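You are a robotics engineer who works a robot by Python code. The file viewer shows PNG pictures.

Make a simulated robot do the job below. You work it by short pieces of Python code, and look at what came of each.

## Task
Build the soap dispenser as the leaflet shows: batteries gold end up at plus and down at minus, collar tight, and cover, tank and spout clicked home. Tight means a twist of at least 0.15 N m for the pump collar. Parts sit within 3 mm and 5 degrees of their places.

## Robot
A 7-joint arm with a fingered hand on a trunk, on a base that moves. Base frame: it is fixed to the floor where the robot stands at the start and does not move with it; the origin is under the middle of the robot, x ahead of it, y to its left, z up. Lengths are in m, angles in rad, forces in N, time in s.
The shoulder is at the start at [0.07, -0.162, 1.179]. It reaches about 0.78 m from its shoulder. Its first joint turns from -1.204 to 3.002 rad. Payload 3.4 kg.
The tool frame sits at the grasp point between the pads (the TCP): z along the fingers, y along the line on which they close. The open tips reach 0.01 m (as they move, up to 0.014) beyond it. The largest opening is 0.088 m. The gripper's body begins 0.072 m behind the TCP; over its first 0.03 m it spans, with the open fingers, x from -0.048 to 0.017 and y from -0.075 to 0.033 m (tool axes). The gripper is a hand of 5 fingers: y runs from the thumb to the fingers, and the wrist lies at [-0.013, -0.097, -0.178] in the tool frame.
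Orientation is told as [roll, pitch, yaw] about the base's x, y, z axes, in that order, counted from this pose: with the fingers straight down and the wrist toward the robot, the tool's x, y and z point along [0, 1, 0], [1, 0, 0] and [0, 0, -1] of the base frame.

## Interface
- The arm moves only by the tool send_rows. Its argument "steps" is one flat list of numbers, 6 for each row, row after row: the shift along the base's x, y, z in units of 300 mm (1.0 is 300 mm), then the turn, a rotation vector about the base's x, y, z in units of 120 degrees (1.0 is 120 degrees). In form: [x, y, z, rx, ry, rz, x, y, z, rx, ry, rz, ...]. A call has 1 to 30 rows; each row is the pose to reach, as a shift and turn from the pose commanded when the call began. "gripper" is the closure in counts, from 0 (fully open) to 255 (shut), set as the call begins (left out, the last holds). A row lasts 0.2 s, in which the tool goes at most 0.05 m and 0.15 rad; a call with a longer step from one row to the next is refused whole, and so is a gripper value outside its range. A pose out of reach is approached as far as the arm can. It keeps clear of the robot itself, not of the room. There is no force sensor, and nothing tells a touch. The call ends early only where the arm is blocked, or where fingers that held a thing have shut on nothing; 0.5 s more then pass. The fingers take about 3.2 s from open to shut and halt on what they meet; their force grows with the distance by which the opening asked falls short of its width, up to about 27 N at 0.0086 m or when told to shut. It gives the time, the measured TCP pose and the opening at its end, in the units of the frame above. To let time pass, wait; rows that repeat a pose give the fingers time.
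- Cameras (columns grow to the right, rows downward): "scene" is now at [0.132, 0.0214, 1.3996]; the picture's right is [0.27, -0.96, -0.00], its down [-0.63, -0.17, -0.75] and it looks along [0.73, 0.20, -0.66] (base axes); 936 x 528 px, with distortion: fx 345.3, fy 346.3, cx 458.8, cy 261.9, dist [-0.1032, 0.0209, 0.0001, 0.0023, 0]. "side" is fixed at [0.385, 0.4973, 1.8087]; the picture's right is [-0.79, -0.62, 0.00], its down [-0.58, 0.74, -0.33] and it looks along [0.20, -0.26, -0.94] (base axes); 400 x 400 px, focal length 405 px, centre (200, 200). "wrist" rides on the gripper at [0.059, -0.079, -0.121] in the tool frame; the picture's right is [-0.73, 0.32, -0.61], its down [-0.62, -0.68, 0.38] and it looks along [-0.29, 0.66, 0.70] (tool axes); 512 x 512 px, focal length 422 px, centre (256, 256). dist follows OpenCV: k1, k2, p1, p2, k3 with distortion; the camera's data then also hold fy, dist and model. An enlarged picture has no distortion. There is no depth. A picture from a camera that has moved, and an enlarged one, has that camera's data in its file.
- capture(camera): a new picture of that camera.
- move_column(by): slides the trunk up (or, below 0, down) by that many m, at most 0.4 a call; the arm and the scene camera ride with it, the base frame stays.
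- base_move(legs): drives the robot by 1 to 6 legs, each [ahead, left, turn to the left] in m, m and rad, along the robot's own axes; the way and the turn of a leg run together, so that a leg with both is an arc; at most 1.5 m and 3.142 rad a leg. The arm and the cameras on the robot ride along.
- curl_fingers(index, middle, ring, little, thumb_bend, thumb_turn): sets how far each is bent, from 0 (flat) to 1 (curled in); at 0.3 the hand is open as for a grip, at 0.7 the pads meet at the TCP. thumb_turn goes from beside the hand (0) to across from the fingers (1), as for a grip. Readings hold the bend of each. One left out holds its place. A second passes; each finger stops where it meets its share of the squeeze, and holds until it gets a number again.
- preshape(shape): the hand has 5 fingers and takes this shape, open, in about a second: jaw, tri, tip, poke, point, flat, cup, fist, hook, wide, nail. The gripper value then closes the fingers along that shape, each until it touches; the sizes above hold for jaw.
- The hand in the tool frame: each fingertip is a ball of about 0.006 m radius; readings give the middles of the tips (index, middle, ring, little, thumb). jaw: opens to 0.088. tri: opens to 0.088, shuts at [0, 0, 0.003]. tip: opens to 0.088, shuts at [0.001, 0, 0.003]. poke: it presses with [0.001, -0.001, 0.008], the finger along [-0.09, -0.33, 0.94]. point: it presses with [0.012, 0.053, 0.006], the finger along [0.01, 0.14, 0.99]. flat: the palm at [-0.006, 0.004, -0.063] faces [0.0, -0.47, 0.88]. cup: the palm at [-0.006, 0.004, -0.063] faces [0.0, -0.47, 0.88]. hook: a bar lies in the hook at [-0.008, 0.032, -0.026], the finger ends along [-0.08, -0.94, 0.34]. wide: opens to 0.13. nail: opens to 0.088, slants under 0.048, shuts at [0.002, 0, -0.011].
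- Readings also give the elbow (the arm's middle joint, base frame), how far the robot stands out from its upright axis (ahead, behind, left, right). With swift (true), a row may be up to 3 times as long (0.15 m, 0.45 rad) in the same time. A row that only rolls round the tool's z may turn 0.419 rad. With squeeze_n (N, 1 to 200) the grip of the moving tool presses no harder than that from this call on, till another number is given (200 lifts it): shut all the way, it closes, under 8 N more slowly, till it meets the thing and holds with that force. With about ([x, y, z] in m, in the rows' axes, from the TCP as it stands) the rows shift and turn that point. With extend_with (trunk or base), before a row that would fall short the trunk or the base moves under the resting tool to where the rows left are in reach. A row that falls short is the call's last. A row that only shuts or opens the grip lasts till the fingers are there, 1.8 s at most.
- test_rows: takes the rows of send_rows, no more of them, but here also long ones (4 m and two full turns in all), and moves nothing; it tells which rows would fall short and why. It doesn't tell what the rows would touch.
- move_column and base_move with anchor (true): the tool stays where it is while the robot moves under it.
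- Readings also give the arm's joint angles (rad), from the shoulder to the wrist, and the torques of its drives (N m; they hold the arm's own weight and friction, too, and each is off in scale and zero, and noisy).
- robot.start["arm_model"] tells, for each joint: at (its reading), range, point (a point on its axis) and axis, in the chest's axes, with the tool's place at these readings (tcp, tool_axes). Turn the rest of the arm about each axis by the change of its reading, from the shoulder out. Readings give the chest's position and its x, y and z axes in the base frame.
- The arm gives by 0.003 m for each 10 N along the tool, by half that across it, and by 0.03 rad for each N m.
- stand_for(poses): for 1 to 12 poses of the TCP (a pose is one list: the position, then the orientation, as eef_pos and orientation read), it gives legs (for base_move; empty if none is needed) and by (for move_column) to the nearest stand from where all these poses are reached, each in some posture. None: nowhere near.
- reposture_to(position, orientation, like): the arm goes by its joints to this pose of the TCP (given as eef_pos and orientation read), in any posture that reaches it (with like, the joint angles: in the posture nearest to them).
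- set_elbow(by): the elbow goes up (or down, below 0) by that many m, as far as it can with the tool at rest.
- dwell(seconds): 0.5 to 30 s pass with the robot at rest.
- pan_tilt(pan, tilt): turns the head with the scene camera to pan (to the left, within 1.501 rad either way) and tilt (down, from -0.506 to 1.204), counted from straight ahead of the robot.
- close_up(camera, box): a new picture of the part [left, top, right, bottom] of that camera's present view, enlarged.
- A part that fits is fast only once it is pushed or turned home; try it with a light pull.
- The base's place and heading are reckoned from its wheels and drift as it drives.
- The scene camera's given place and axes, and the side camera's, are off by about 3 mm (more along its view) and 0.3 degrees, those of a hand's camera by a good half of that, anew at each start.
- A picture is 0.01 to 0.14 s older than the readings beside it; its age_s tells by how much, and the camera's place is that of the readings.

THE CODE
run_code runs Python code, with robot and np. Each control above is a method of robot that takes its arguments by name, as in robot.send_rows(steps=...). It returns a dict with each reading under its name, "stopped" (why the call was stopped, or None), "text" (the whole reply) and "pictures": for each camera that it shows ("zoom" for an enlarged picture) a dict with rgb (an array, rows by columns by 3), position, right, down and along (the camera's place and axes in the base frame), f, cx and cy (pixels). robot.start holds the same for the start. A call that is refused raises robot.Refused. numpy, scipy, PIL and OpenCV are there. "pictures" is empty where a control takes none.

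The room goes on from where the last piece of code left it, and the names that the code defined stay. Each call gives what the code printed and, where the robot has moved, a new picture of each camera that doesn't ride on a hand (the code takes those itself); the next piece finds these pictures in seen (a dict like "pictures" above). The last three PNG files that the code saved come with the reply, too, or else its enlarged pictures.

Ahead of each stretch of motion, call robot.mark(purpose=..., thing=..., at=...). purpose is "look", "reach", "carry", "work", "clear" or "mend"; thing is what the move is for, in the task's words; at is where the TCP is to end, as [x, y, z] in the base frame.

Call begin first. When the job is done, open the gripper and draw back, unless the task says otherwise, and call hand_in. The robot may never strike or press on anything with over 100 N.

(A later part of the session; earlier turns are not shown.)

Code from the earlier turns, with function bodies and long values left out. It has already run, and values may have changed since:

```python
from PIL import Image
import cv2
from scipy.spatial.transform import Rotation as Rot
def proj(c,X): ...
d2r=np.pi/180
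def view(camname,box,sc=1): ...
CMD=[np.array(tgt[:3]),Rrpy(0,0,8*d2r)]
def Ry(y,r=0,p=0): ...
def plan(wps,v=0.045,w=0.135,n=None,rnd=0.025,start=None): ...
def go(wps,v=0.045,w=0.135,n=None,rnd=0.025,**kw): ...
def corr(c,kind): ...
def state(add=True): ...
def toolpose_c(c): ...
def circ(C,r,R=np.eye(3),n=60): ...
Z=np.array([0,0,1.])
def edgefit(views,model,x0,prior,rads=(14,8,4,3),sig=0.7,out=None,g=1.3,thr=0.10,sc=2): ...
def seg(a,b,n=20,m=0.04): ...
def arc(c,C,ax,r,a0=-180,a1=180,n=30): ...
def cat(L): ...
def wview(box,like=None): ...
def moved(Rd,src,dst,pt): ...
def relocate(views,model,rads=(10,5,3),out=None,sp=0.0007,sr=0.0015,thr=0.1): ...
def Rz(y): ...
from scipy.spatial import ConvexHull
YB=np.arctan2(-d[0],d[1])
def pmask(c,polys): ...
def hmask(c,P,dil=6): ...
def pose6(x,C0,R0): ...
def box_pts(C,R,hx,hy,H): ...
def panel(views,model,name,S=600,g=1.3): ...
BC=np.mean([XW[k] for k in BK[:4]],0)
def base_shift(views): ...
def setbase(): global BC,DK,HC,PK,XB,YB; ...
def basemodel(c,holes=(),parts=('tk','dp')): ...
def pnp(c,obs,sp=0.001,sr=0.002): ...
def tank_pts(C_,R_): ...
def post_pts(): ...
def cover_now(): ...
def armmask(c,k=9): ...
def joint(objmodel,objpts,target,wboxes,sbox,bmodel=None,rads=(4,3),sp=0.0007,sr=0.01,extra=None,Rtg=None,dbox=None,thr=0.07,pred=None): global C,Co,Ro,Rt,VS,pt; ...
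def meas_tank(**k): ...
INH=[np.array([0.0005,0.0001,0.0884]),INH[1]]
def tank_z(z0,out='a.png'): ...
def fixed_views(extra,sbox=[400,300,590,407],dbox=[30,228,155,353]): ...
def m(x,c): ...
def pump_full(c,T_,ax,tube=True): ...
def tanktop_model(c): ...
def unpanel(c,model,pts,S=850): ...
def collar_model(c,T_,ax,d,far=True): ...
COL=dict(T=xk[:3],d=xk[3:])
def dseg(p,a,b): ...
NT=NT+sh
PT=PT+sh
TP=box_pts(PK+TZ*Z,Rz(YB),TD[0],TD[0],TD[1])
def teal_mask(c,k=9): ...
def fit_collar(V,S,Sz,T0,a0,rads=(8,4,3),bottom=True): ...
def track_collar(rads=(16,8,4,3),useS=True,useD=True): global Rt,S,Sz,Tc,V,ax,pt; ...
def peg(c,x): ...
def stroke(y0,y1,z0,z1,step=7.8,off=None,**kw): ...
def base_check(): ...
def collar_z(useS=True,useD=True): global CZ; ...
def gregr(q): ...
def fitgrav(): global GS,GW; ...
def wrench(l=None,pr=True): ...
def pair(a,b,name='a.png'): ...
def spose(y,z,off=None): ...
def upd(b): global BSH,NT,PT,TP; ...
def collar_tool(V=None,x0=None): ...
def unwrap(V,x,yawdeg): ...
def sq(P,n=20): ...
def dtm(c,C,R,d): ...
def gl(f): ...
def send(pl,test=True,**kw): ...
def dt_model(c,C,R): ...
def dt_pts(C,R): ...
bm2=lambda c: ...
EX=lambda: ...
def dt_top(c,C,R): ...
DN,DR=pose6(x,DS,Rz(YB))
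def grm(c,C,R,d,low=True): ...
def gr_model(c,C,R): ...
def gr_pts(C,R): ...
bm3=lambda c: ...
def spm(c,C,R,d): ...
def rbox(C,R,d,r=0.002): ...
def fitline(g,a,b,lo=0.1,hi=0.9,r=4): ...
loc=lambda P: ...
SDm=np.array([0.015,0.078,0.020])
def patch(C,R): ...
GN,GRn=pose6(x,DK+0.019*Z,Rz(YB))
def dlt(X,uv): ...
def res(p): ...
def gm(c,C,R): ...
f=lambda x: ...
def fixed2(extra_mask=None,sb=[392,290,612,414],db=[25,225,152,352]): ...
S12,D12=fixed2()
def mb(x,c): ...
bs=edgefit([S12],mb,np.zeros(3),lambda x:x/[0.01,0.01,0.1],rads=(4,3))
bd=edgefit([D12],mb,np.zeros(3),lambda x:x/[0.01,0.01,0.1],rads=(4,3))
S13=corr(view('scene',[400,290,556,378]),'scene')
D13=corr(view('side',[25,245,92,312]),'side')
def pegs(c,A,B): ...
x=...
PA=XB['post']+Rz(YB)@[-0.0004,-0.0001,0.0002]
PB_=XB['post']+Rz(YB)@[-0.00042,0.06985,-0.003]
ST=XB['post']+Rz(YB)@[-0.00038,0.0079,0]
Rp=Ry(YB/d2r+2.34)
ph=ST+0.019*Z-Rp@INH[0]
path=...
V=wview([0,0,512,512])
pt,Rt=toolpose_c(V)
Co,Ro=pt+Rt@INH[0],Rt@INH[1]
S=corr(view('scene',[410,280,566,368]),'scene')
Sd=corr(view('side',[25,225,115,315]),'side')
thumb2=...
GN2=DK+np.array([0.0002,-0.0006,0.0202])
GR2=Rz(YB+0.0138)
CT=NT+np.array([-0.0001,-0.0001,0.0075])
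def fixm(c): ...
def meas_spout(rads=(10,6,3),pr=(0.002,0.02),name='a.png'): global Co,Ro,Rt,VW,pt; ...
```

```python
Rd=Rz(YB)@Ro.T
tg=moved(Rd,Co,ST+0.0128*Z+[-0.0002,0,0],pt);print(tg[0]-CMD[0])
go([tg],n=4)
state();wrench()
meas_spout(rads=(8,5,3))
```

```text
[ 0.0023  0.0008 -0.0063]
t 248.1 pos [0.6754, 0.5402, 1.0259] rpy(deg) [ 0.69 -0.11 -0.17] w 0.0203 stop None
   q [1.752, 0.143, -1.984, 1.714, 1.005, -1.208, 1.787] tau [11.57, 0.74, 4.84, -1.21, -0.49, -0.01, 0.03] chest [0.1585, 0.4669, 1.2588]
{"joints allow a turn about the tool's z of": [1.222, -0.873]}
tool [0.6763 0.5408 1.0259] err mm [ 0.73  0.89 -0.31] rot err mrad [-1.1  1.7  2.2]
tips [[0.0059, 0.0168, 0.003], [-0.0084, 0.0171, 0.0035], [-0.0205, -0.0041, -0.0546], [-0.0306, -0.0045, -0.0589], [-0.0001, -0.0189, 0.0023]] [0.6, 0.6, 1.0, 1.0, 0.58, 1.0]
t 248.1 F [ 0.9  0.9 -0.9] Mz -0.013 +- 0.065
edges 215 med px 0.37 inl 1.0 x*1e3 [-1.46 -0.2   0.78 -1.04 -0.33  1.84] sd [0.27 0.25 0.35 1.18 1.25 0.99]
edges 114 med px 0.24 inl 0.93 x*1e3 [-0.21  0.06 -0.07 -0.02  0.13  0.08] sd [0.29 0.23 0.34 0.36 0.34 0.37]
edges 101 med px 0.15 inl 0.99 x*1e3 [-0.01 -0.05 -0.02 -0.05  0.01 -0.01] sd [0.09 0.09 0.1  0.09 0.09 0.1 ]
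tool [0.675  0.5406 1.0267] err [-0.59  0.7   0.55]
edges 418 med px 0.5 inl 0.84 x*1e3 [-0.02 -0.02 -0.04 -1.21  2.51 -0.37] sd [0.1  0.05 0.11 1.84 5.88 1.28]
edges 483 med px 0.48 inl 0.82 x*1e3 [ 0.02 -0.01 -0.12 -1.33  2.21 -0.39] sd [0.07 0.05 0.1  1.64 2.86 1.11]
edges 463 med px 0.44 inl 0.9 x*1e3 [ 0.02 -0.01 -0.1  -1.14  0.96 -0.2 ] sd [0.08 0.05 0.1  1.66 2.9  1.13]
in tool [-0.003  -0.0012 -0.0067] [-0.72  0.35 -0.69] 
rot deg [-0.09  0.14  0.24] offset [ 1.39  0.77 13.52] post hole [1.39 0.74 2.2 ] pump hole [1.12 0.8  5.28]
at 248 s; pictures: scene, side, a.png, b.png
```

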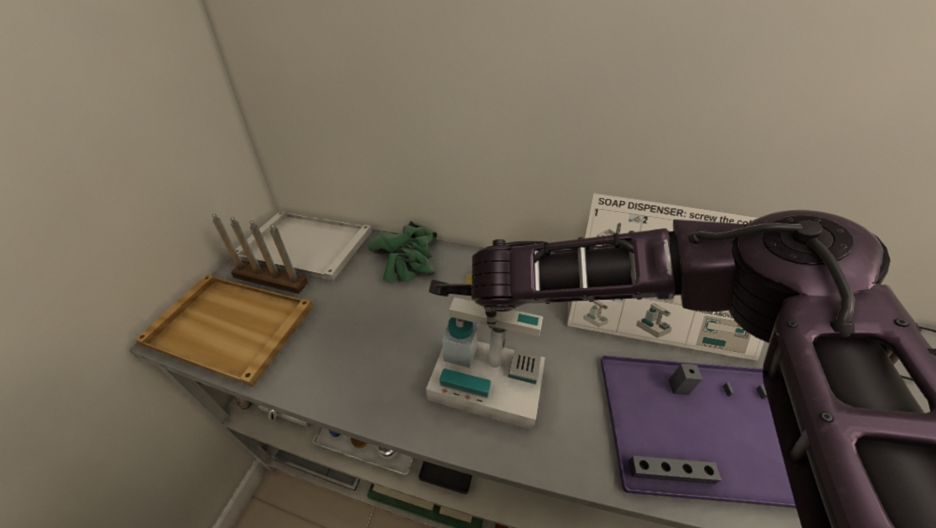

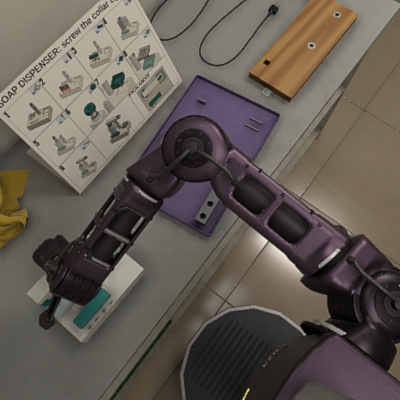

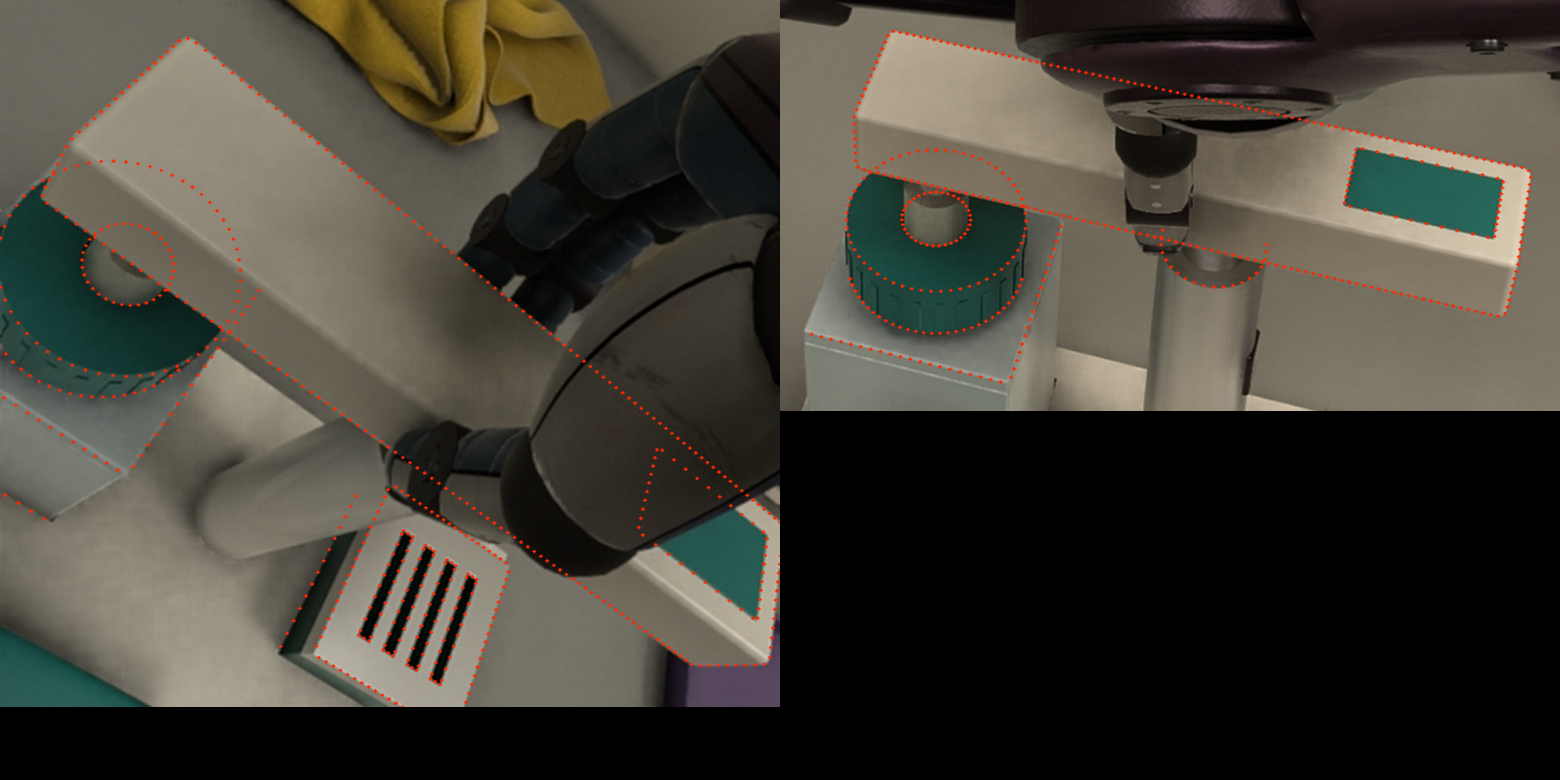

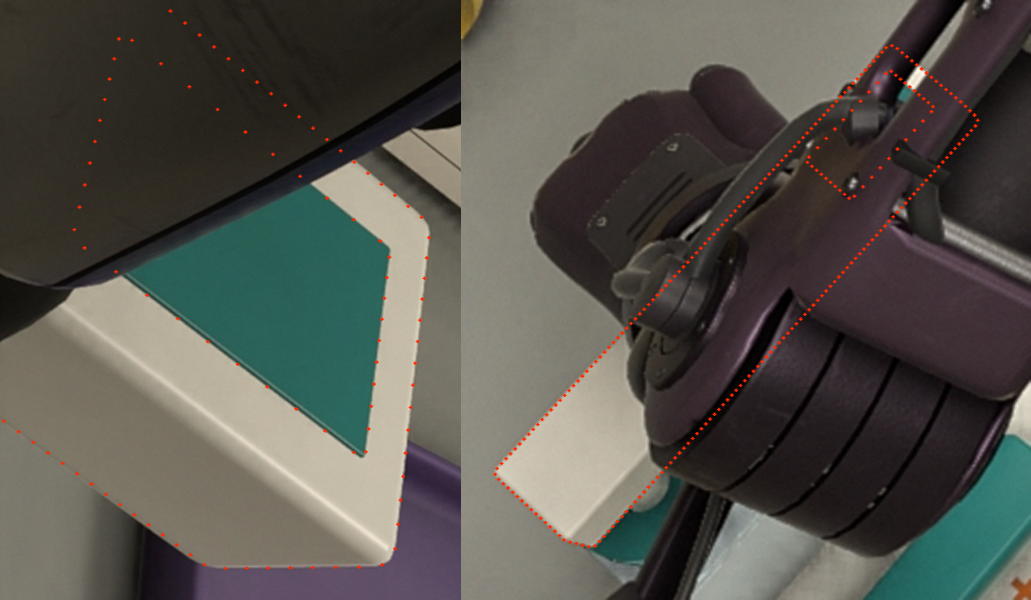

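```python
rv=Rot.from_matrix(Ro@Rz(YB).T).as_rotvec();Rd=Rot.from_rotvec(-rv*0.7).as_matrix()
tg=moved(Rd,Co,ST+0.009*Z+[0.0002,0.0001,0],pt);print(tg[0]-CMD[0])
send([(tg[0]+dz*Z,tg[1]) for dz in(0.0038,0.0026,0.0012,0.0)])
state();wrench()
meas_spout(rads=(8,5,3))
```

```text
[-0.0012 -0.0007 -0.0045]
t 249.3 pos [0.6746, 0.5397, 1.0226] rpy(deg) [ 0.8  -0.17 -0.34] w 0.0203 stop None
   q [1.744, 0.145, -1.988, 1.719, 0.991, -1.21, 1.799] tau [11.58, 1.09, 4.97, -1.09, -0.63, -0.11, 0.09] chest [0.1583, 0.4669, 1.2588]
{"joints allow a turn about the tool's z of": [1.222, -0.873]}
tool [0.6754 0.54   1.0218] err mm [0.96 0.8  0.12] rot err mrad [0.4 1.4 0.3]
tips [[0.0059, 0.0168, 0.003], [-0.0084, 0.0171, 0.0035], [-0.0205, -0.0041, -0.0546], [-0.0306, -0.0045, -0.0589], [-0.0012, -0.0185, 0.0022]] [0.6, 0.6, 1.0, 1.0, 0.59, 1.0]
t 249.3 F [ 0.7  0.7 -0.5] Mz -0.066 +- 0.066
edges 205 med px 0.35 inl 0.99 x*1e3 [-1.38 -0.43  0.86 -1.03  0.04  1.21] sd [0.27 0.25 0.35 1.19 1.24 0.99]
edges 101 med px 0.35 inl 0.93 x*1e3 [-0.23  0.15 -0.04  0.02  0.13  0.11] sd [0.29 0.23 0.34 0.36 0.34 0.38]
edges 96 med px 0.14 inl 1.0 x*1e3 [-0.01 -0.05 -0.01 -0.05  0.01 -0.01] sd [0.09 0.09 0.1  0.09 0.09 0.1 ]
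tool [0.674  0.5395 1.0227] err [-0.36  0.34  1.03]
edges 413 med px 0.54 inl 0.75 x*1e3 [-0.03 -0.04  0.15  2.14 -0.5   1.31] sd [0.1  0.05 0.11 1.92 5.98 1.34]
edges 464 med px 0.56 inl 0.84 x*1e3 [-0.04 -0.04  0.05  4.36 -0.69  1.14] sd [0.08 0.05 0.1  1.67 3.02 1.14]
edges 452 med px 0.51 inl 0.89 x*1e3 [-0.04 -0.04  0.05  4.51 -0.68  1.04] sd [0.08 0.05 0.11 1.7  3.05 1.16]
in tool [-0.003  -0.0013 -0.0068] [-0.46  0.31 -0.63] 
rot deg [ 0.32  0.01 -0.01] offset [ 0.38 -0.31  9.52] post hole [ 0.4  -0.19 -1.86] pump hole [ 0.44 -0.15  1.73]
at 249 s; pictures: scene, side, a.png, b.png
```

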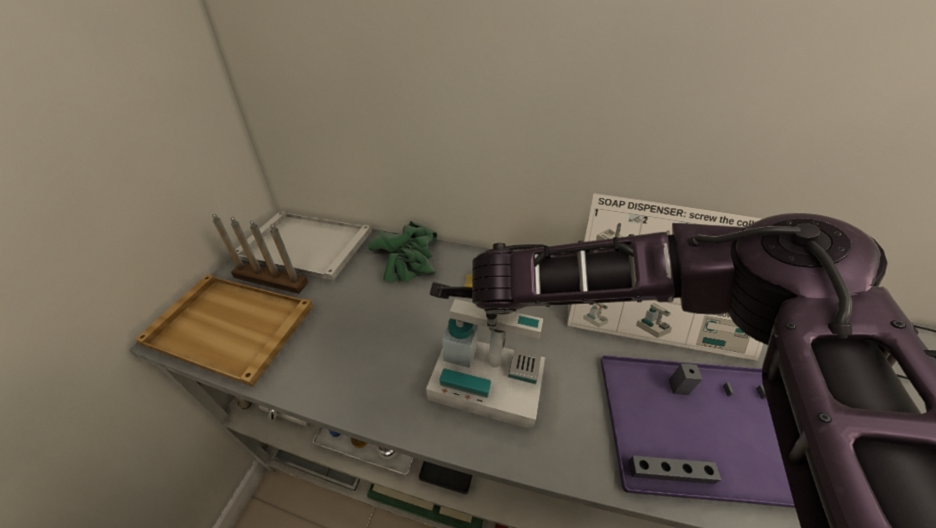

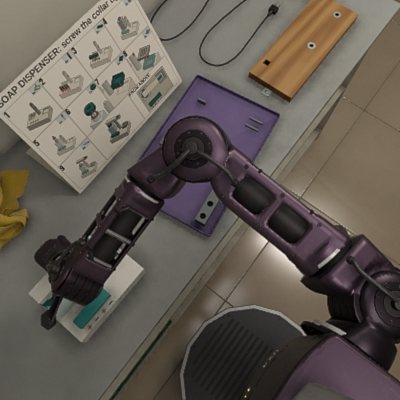

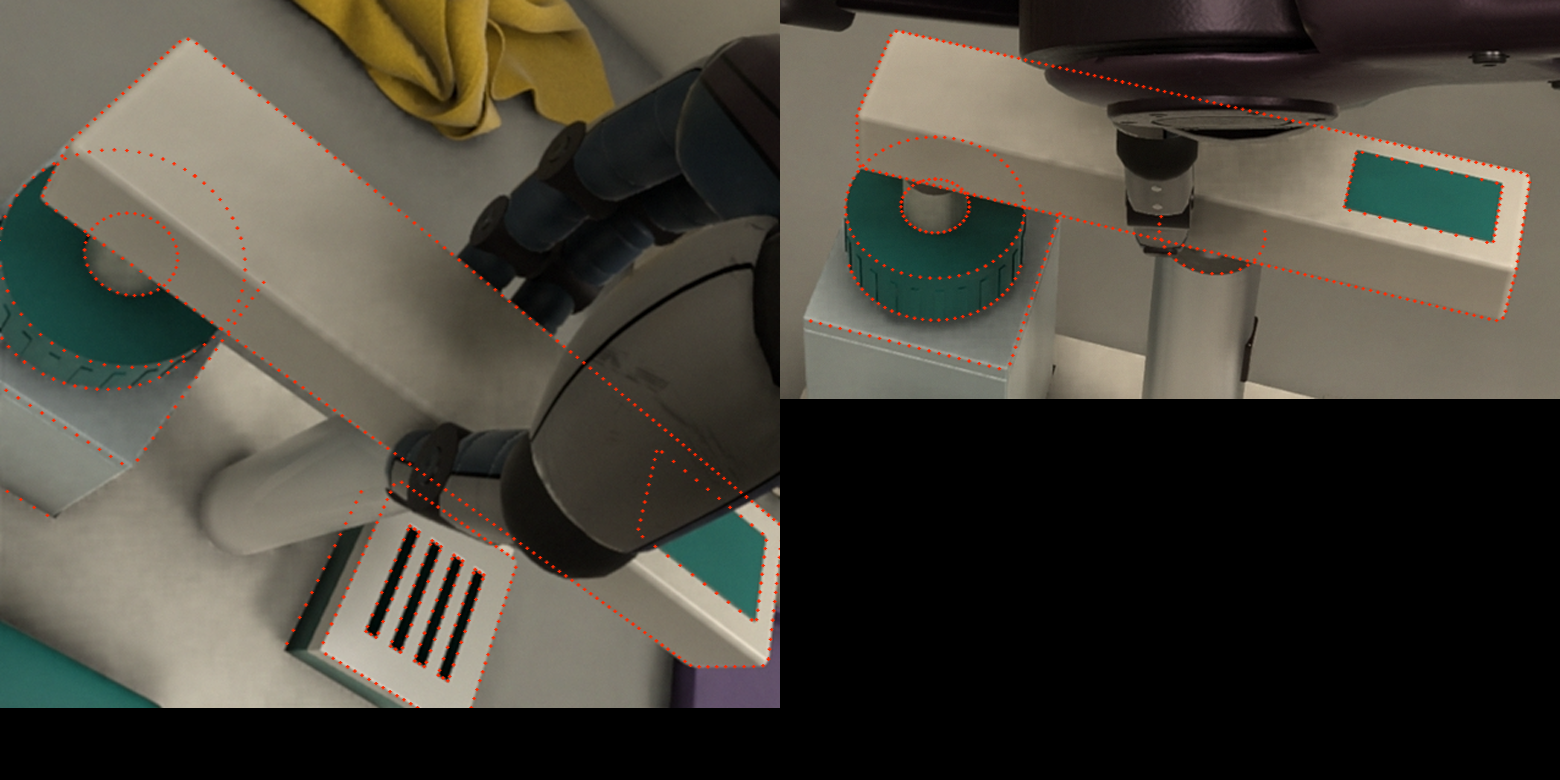

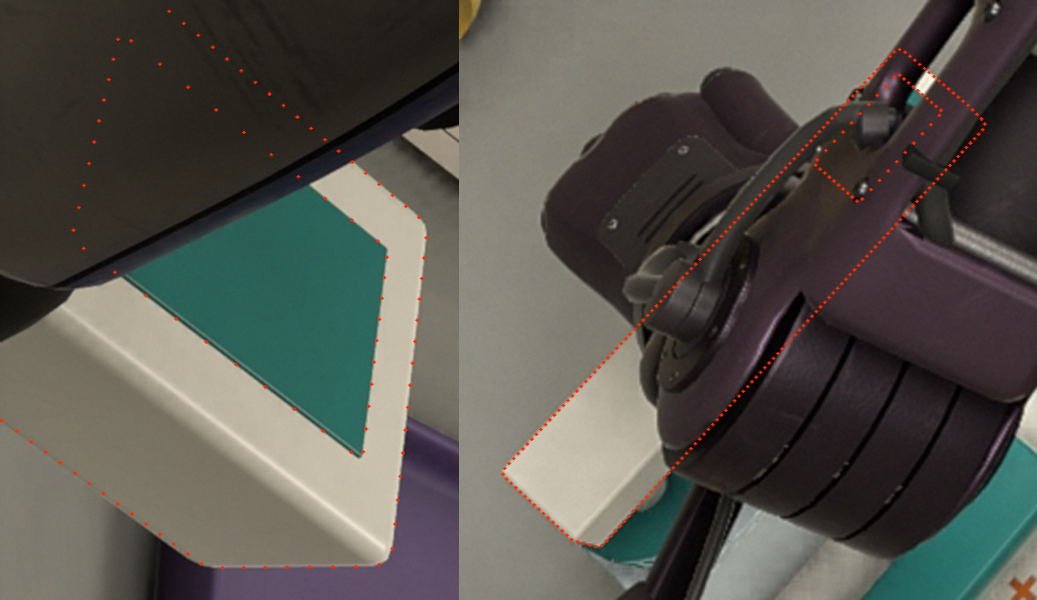

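```python
rv=Rot.from_matrix(Ro@Rz(YB).T).as_rotvec();Rd=Rot.from_rotvec(-rv*0.6).as_matrix()
tg=moved(Rd,Co+Ro@[0,-0.008,-0.02],np.r_[PA[:2],0.9999],pt);print(tg[0]-CMD[0]);SEAT=(tg[0].copy(),tg[1].copy())
send([(tg[0]+dz*Z,tg[1]) for dz in(0.0083,0.0066,0.0047,0.0028,0.0011,0.0)])
state();wrench()
meas_spout(rads=(8,5,3))
```

```text
[-0.0004  0.0002 -0.0095]
t 250.7 pos [0.6742, 0.5407, 1.014] rpy(deg) [ 0.8  -0.29 -0.46] w 0.0203 stop None
   q [1.724, 0.138, -1.995, 1.709, 0.97, -1.208, 1.81] tau [10.51, 0.38, 4.62, -1.16, -0.29, 0.2, 0.02] chest [0.1579, 0.4652, 1.2598]
{"joints allow a turn about the tool's z of": [1.222, -0.873]}
tool [0.6732 0.5399 1.0143] err mm [-0.84  0.43  2.18] rot err mrad [3.3 2.5 0.6]
tips [[0.0059, 0.0168, 0.003], [-0.0084, 0.0171, 0.0035], [-0.0205, -0.0041, -0.0546], [-0.0306, -0.0045, -0.0589], [-0.0012, -0.0185, 0.0022]] [0.6, 0.6, 1.0, 1.0, 0.6, 1.0]
t 250.7 F [ 1.6  1.9 -3. ] Mz -0.001 +- 0.066
edges 207 med px 0.32 inl 0.98 x*1e3 [ 0.08  0.22 -0.43 -0.36 -1.95  2.38] sd [0.25 0.24 0.35 1.22 1.24 0.97]
edges 76 med px 0.14 inl 0.93 x*1e3 [-0.12  0.1  -0.04  0.03  0.07  0.06] sd [0.29 0.23 0.35 0.36 0.34 0.38]
edges 95 med px 0.15 inl 0.97 x*1e3 [-0.   -0.05 -0.01 -0.05  0.   -0.01] sd [0.09 0.09 0.1  0.09 0.09 0.1 ]
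tool [0.6736 0.5402 1.0141] err [-0.39  0.79  1.92]
edges 398 med px 0.39 inl 0.86 x*1e3 [-0.02 -0.14  0.31 -2.67  1.96  3.21] sd [0.1  0.05 0.11 1.94 6.02 1.3 ]
edges 455 med px 0.43 inl 0.86 x*1e3 [-0.01 -0.13  0.25 -2.45  0.44  2.94] sd [0.08 0.05 0.11 1.75 2.89 1.16]
edges 447 med px 0.39 inl 0.87 x*1e3 [-0.   -0.15  0.24 -2.43 -0.06  2.96] sd [0.08 0.05 0.11 1.79 2.94 1.2 ]
in tool [-0.0031 -0.0013 -0.007 ] [-0.6   0.31 -0.46] 
rot deg [ 0.19 -0.05  0.25] offset [-0.06  0.23  1.13] post hole [  0.02   0.29 -10.24] pump hole [-0.26  0.35 -6.8 ]
at 251 s; pictures: scene, side, a.png, b.png
```

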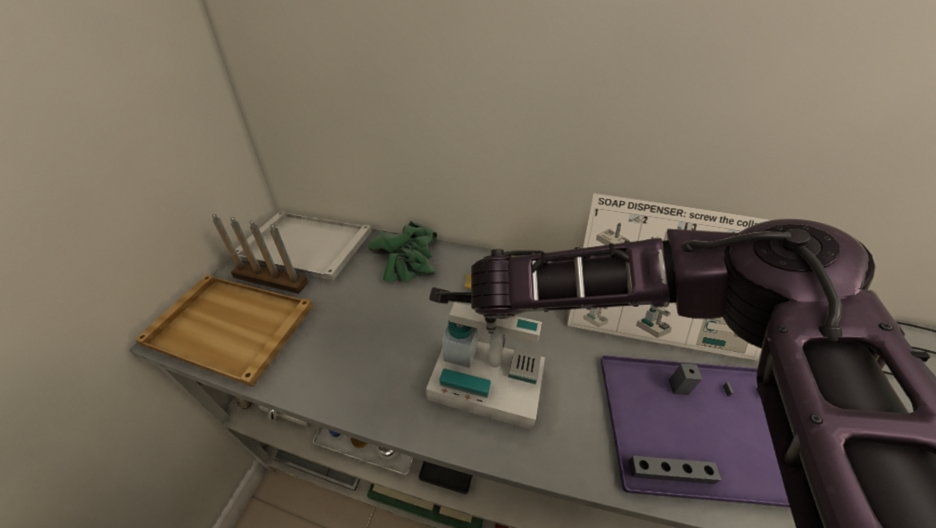

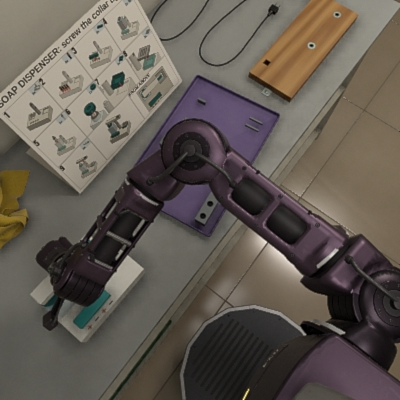

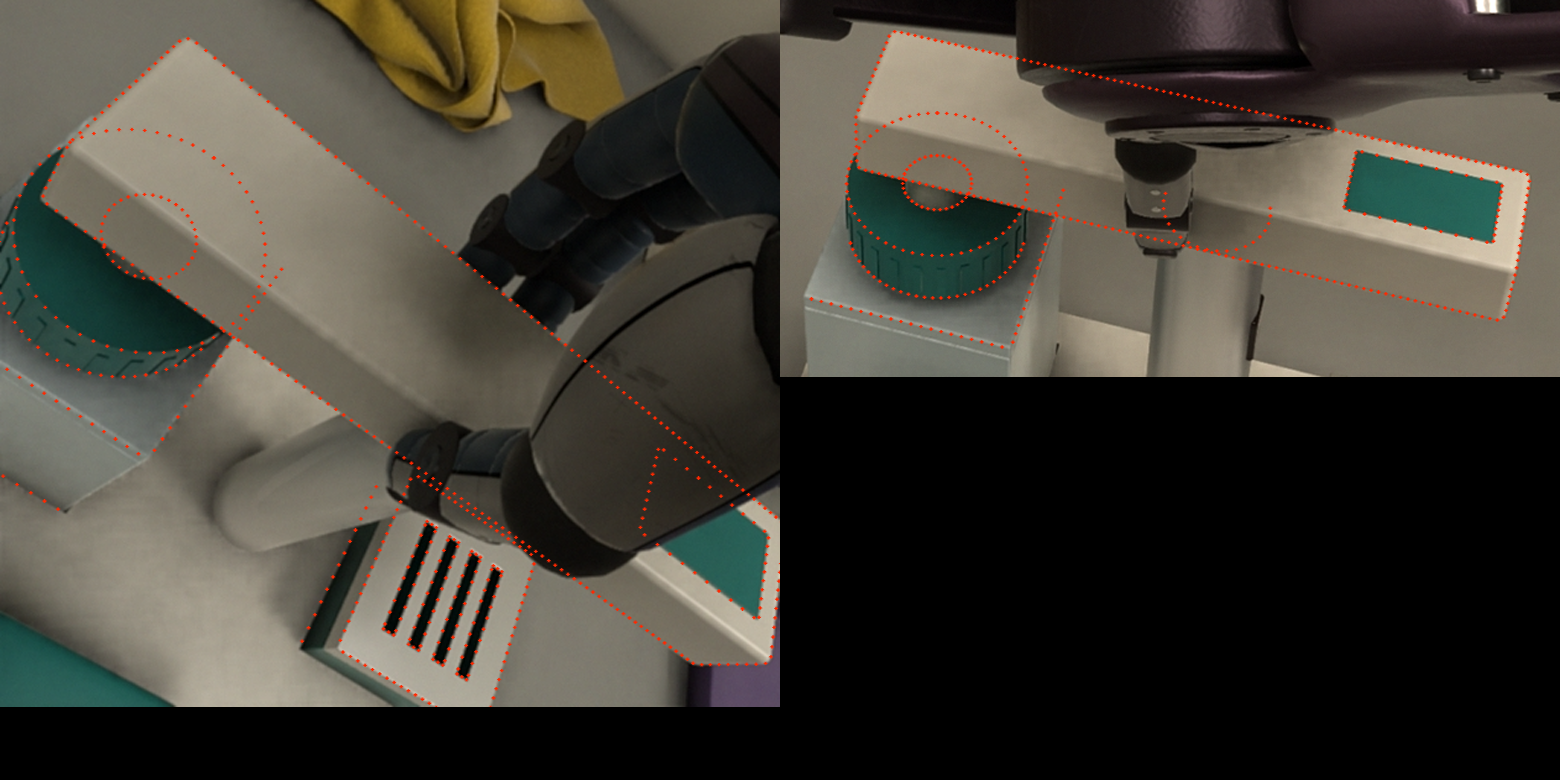

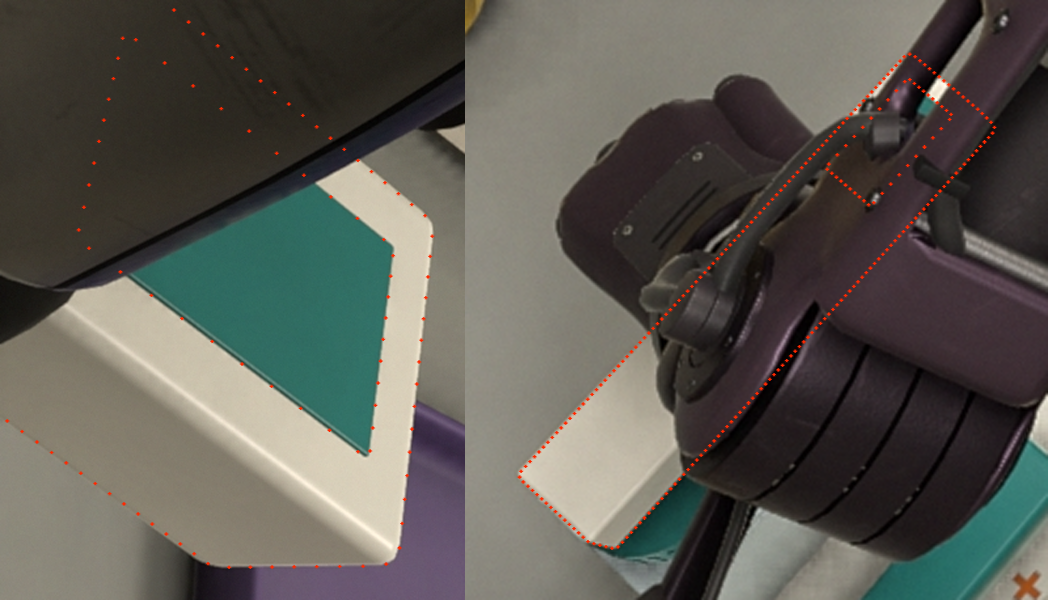

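```python
robot.mark(purpose='work',thing='click the spout home',at=[float(v) for v in SEAT[0]])
p_=SEAT[0]+np.array([-0.0003,-0.0003,0]);R_=SEAT[1]
send([(p_-dz*Z,R_) for dz in(0.0015,0.004,0.0065,0.008,0.009)])
state();wrench()
meas_spout(rads=(10,6,3))
```

```text
t 251.7 pos [0.6731, 0.5412, 1.0127] rpy(deg) [ 0.97 -0.69 -0.52] w 0.0203 stop None
   q [1.716, 0.14, -1.995, 1.71, 0.956, -1.208, 1.817] tau [4.67, 0.03, 1.03, 0.31, 0.95, 0.35, -0.02] chest [0.1555, 0.4641, 1.2575]
{"joints allow a turn about the tool's z of": [1.222, -0.873]}
tool [0.673  0.5402 1.0114] err mm [-0.72  1.01  8.23] rot err mrad [ 5.5 -4.7 -0.5]
tips [[0.0059, 0.0168, 0.003], [-0.0084, 0.0171, 0.0035], [-0.0205, -0.0041, -0.0546], [-0.0306, -0.0045, -0.0589], [-0.0012, -0.0185, 0.0022]] [0.6, 0.6, 1.0, 1.0, 0.6, 1.0]
t 251.7 F [  0.2   1.7 -15.3] Mz -0.054 +- 0.066
edges 209 med px 0.33 inl 0.98 x*1e3 [-0.06 -0.16  0.5  -0.73 -1.48  1.65] sd [0.24 0.24 0.33 1.21 1.22 0.96]
edges 72 med px 0.18 inl 0.96 x*1e3 [-0.13 -0.02 -0.08 -0.03  0.09  0.01] sd [0.29 0.23 0.35 0.36 0.34 0.38]
edges 90 med px 0.13 inl 0.99 x*1e3 [-0.   -0.05 -0.01 -0.04  0.01 -0.01] sd [0.09 0.09 0.1  0.09 0.09 0.1 ]
tool [0.6732 0.54   1.012 ] err [-0.51  0.89  8.88]
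edges 367 med px 0.44 inl 0.8 x*1e3 [ 0.22 -0.1   0.92 -2.67 10.38  3.12] sd [0.1  0.05 0.12 2.04 6.39 1.35]
edges 446 med px 0.47 inl 0.83 x*1e3 [ 0.2  -0.09  0.88 -3.31  5.44  2.37] sd [0.08 0.05 0.11 1.76 2.87 1.18]
edges 434 med px 0.46 inl 0.87 x*1e3 [ 0.2  -0.09  0.86 -3.48  4.39  2.38] sd [0.08 0.05 0.11 1.82 2.97 1.24]
in tool [-0.0032 -0.0011 -0.0079] [-0.8   0.56 -0.33] 
rot deg [ 0.1  -0.19  0.28] offset [-0.33 -0.07 -0.06] post hole [ -0.21  -0.03 -11.41] pump hole [-0.52  0.02 -8.09]
at 252 s; pictures: scene, side, a.png, b.png
```

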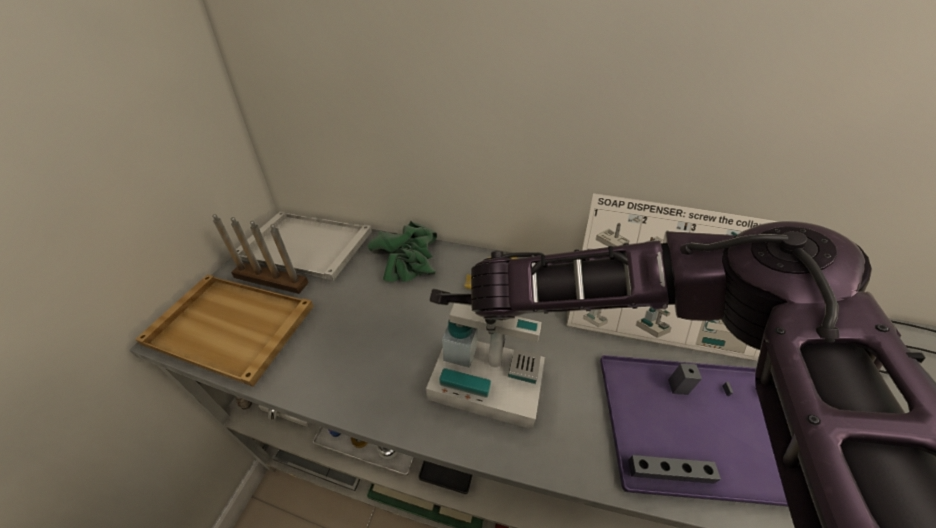

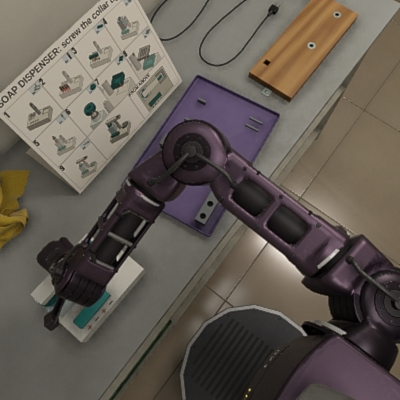

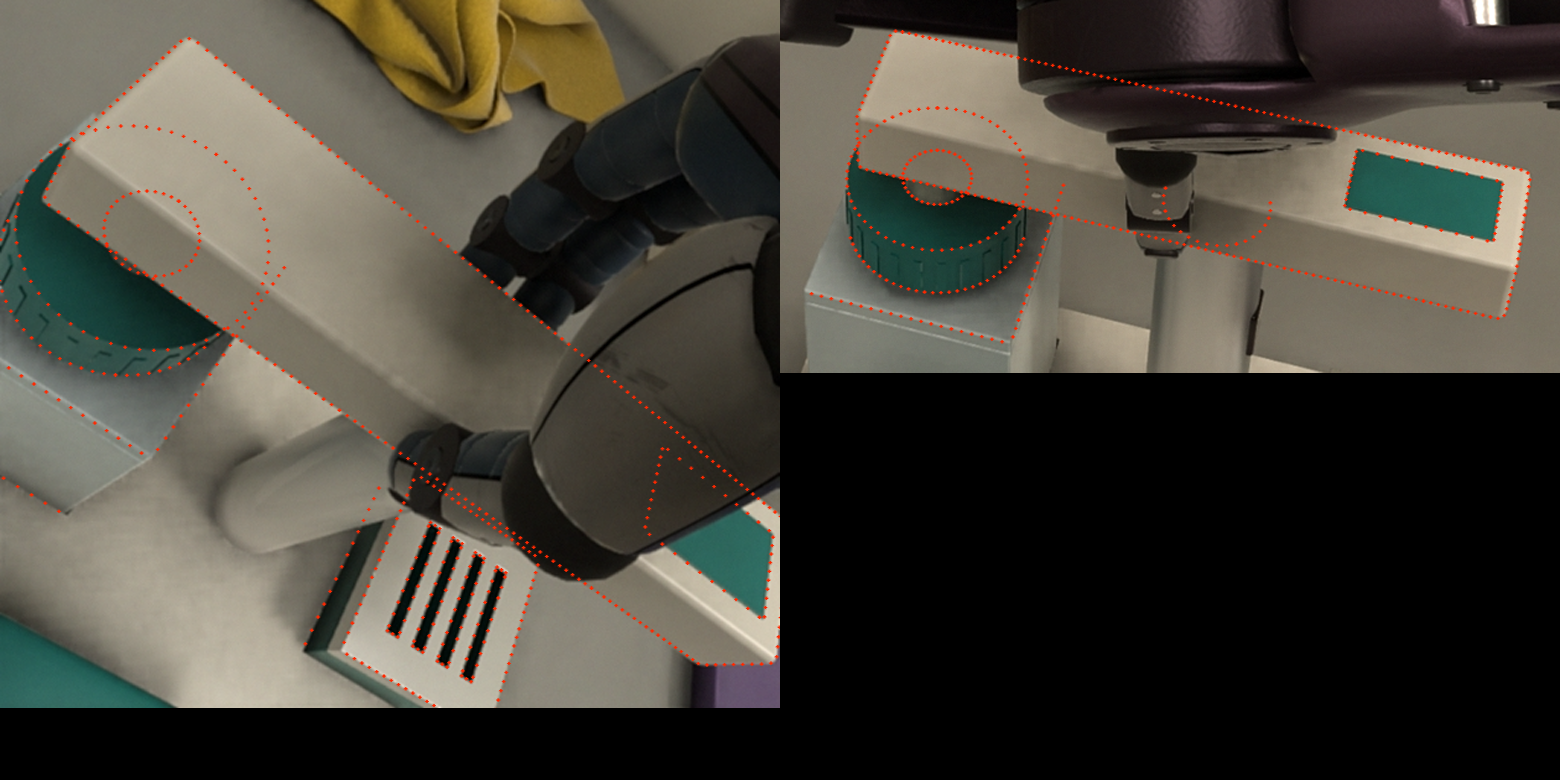

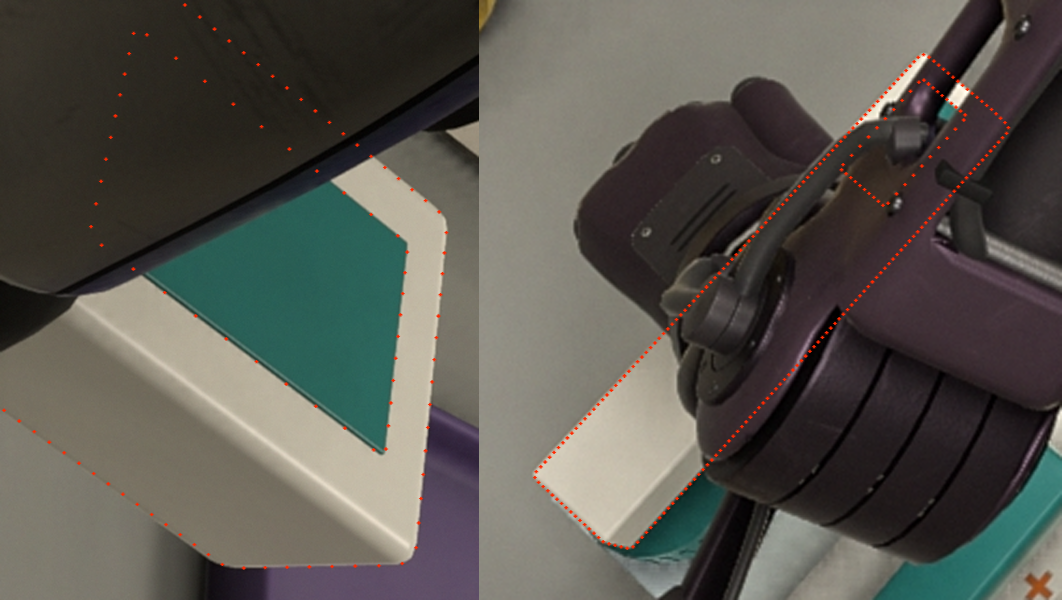

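```python
robot.mark(purpose='work',thing='light pull on the spout',at=[float(v) for v in SEAT[0]+0.003*Z])
send([(p_+dz*Z,R_) for dz in(-0.006,-0.002,0.001,0.0024,0.003)])
state();wrench()
meas_spout(rads=(10,6,3))
```

```text
t 252.9 pos [0.6745, 0.5399, 1.0137] rpy(deg) [ 0.8  -0.23 -0.46] w 0.02 stop None
   q [1.735, 0.134, -2.007, 1.712, 0.979, -1.199, 1.819] tau [14.39, 1.98, 6.47, -1.47, -1.03, 0.0, 0.1] chest [0.1579, 0.465, 1.2587]
{"joints allow a turn about the tool's z of": [1.222, -0.873]}
tool [0.6751 0.5399 1.0136] err mm [ 1.36  0.78 -1.58] rot err mrad [3.3 2.  1.1]
tips [[0.0059, 0.0168, 0.003], [-0.0084, 0.0171, 0.0035], [-0.0205, -0.0041, -0.0546], [-0.0306, -0.0045, -0.0589], [-0.001, -0.0201, 0.0016]] [0.6, 0.6, 1.0, 1.0, 0.6, 1.0]
t 252.9 F [0.8 0.  5.3] Mz 0.099 +- 0.065
edges 189 med px 0.4 inl 0.91 x*1e3 [-0.32  0.1   0.33  1.49  1.78 -3.09] sd [0.26 0.25 0.37 1.24 1.33 1.05]
edges 80 med px 0.22 inl 0.95 x*1e3 [-0.15  0.05 -0.04  0.    0.08  0.04] sd [0.29 0.23 0.35 0.36 0.34 0.38]
edges 96 med px 0.14 inl 0.99 x*1e3 [-0.   -0.05 -0.01 -0.05  0.   -0.01] sd [0.09 0.09 0.1  0.09 0.09 0.1 ]
tool [0.6743 0.54   1.0137] err [ 0.65  0.81 -1.48]
edges 384 med px 0.74 inl 0.65 x*1e3 [ -0.59  -0.05  -1.4    6.21 -14.52   0.43] sd [0.11 0.05 0.13 2.25 6.63 1.4 ]
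edges 460 med px 0.74 inl 0.61 x*1e3 [-0.42  0.01 -1.39  0.34 -2.98 -1.49] sd [0.08 0.05 0.13 2.07 3.14 1.22]
edges 428 med px 0.56 inl 0.73 x*1e3 [-0.48 -0.03 -1.16  3.74 -1.83 -0.43] sd [0.09 0.06 0.13 2.18 3.29 1.31]
in tool [-0.0033 -0.0015 -0.0067] [-0.58  0.46 -0.35] 
rot deg [0.32 0.28 0.07] offset [ 0.42 -0.18  0.43] post hole [  0.35  -0.07 -10.95] pump hole [ 0.28 -0.02 -7.37]
at 253 s; pictures: scene, side, a.png, b.png
```

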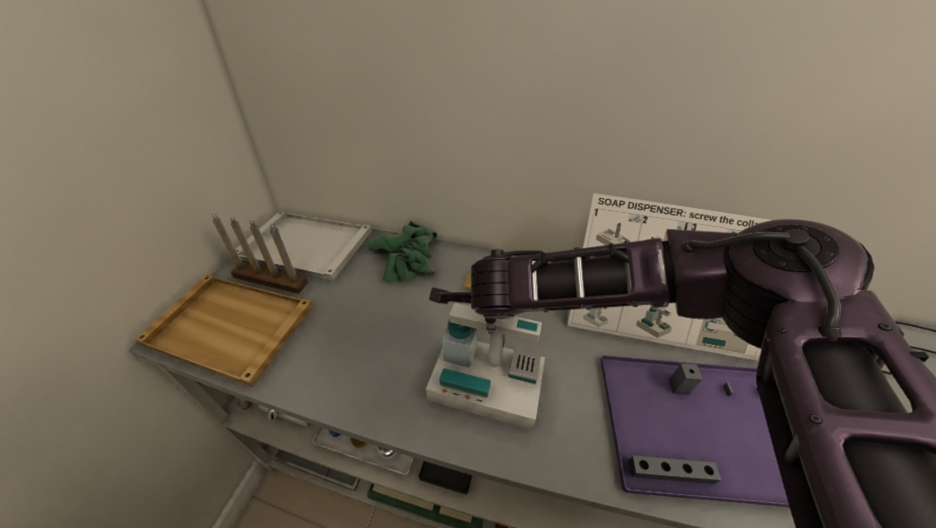

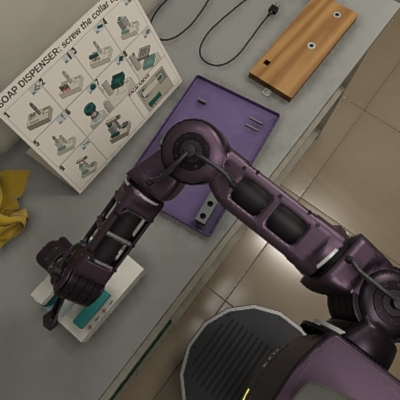

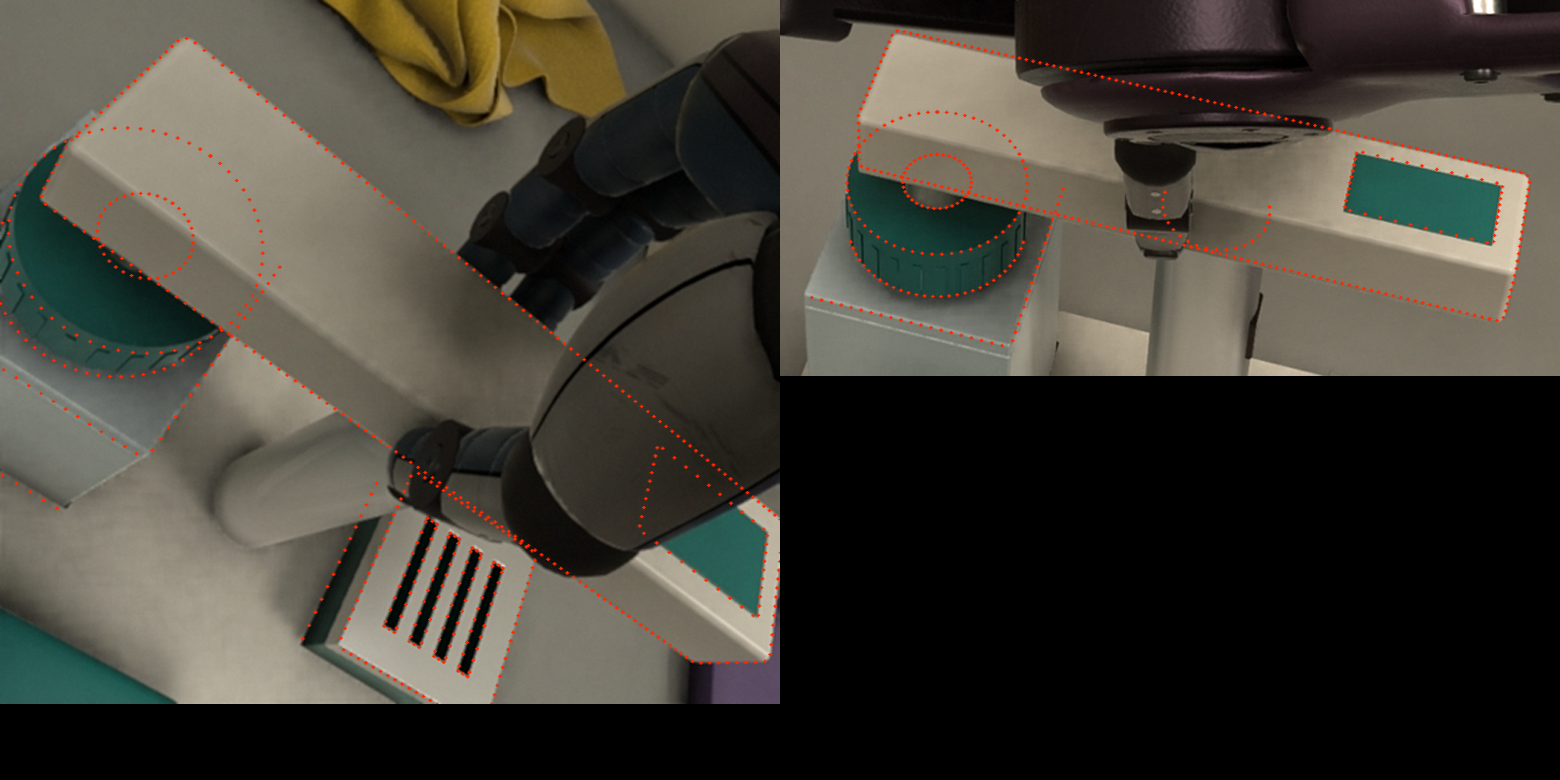

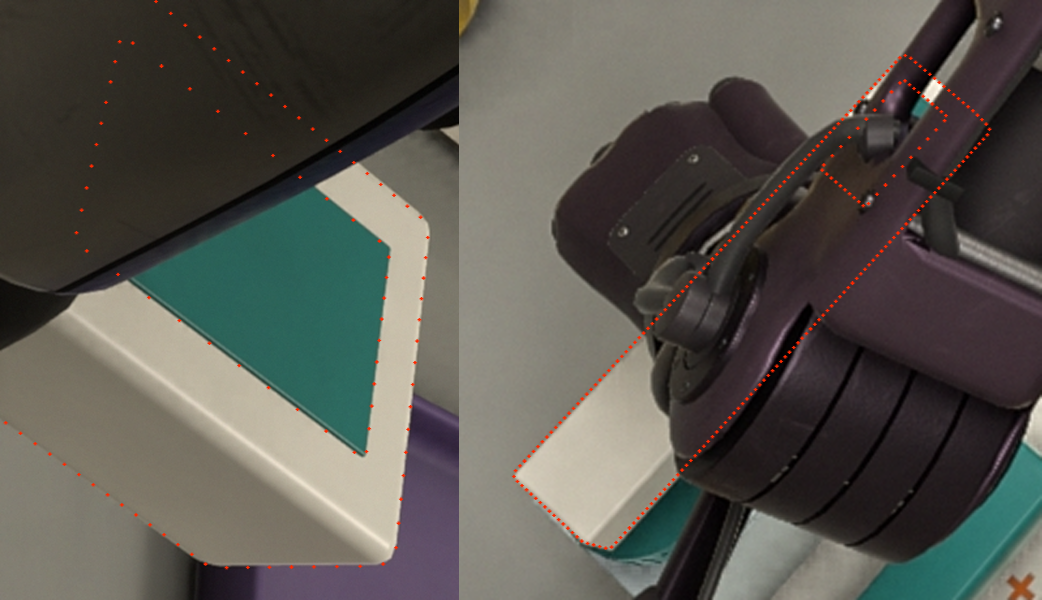

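```python
pe=np.array([0.57,0.29,1.09])
robot.mark(purpose='clear',thing='spout',at=[float(v) for v in pe])
send([(p_+0.001*Z,R_)]+[(p_-0.0003*Z,R_)]*4,gripper=90,test=False)
go([(CMD[0]+0.075*Z,Ry(0)),(pe,Ry(0))],rnd=0.03,gripper=0)
state()
b=base_check()
S=corr(view('scene',[380,290,620,425]),'scene');D=corr(view('side',[20,218,155,353]),'side')
Image.fromarray(np.clip(cv2.resize(S['img'],None,fx=1.6,fy=1.6,interpolation=cv2.INTER_CUBIC)*1.5,0,255).astype(np.uint8)).save('a.png')
Image.fromarray(np.clip(cv2.resize(D['img'],None,fx=2.2,fy=2.2,interpolation=cv2.INTER_CUBIC)*1.3,0,255).astype(np.uint8)).save('b.png')
```

```text
t 254.9 pos [0.6747, 0.5399, 1.0123] rpy(deg) [ 0.8  -0.23 -0.34] w 0.057 stop None
   q [1.73, 0.136, -2.009, 1.709, 0.972, -1.196, 1.819] tau [11.04, 1.2, 4.83, -0.85, -0.45, -0.07, 0.07] chest [0.1579, 0.4653, 1.2588]
{"joints allow a turn about the tool's z of": [1.222, -0.873]}
t 258.0 pos [0.5694, 0.2901, 1.091] rpy(deg) [0.11 0.   0.11] w 0.0869 stop None
   q [2.136, 1.084, -2.175, 2.461, 0.991, -1.199, 1.503] tau [6.21, -3.37, 4.47, -0.92, -0.41, 0.12, 0.01] chest [0.1563, 0.4644, 1.2591]
{"joints allow a turn about the tool's z of": [1.745, -2.618]}
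tool [0.5708 0.2899 1.0923] err mm [ 0.77 -0.09  2.27] rot err mrad [1.8 1.6 1.2]
tips [[0.007, 0.0462, 0.0042], [-0.0077, 0.0499, 0.0029], [-0.0207, -0.0063, -0.0461], [-0.0313, -0.0067, -0.0514], [0.0, -0.0501, 0.0012]] [0.32, 0.3, 0.95, 0.96, 0.33, 0.97]
base moved (mm, mm, mrad): edges 365 med px 0.19 inl 0.95 x*1e3 [ 0.18 -0.1  -0.12] sd [0.06 0.05 0.91]
at 258 s; pictures: scene, side, a.png, b.png
```

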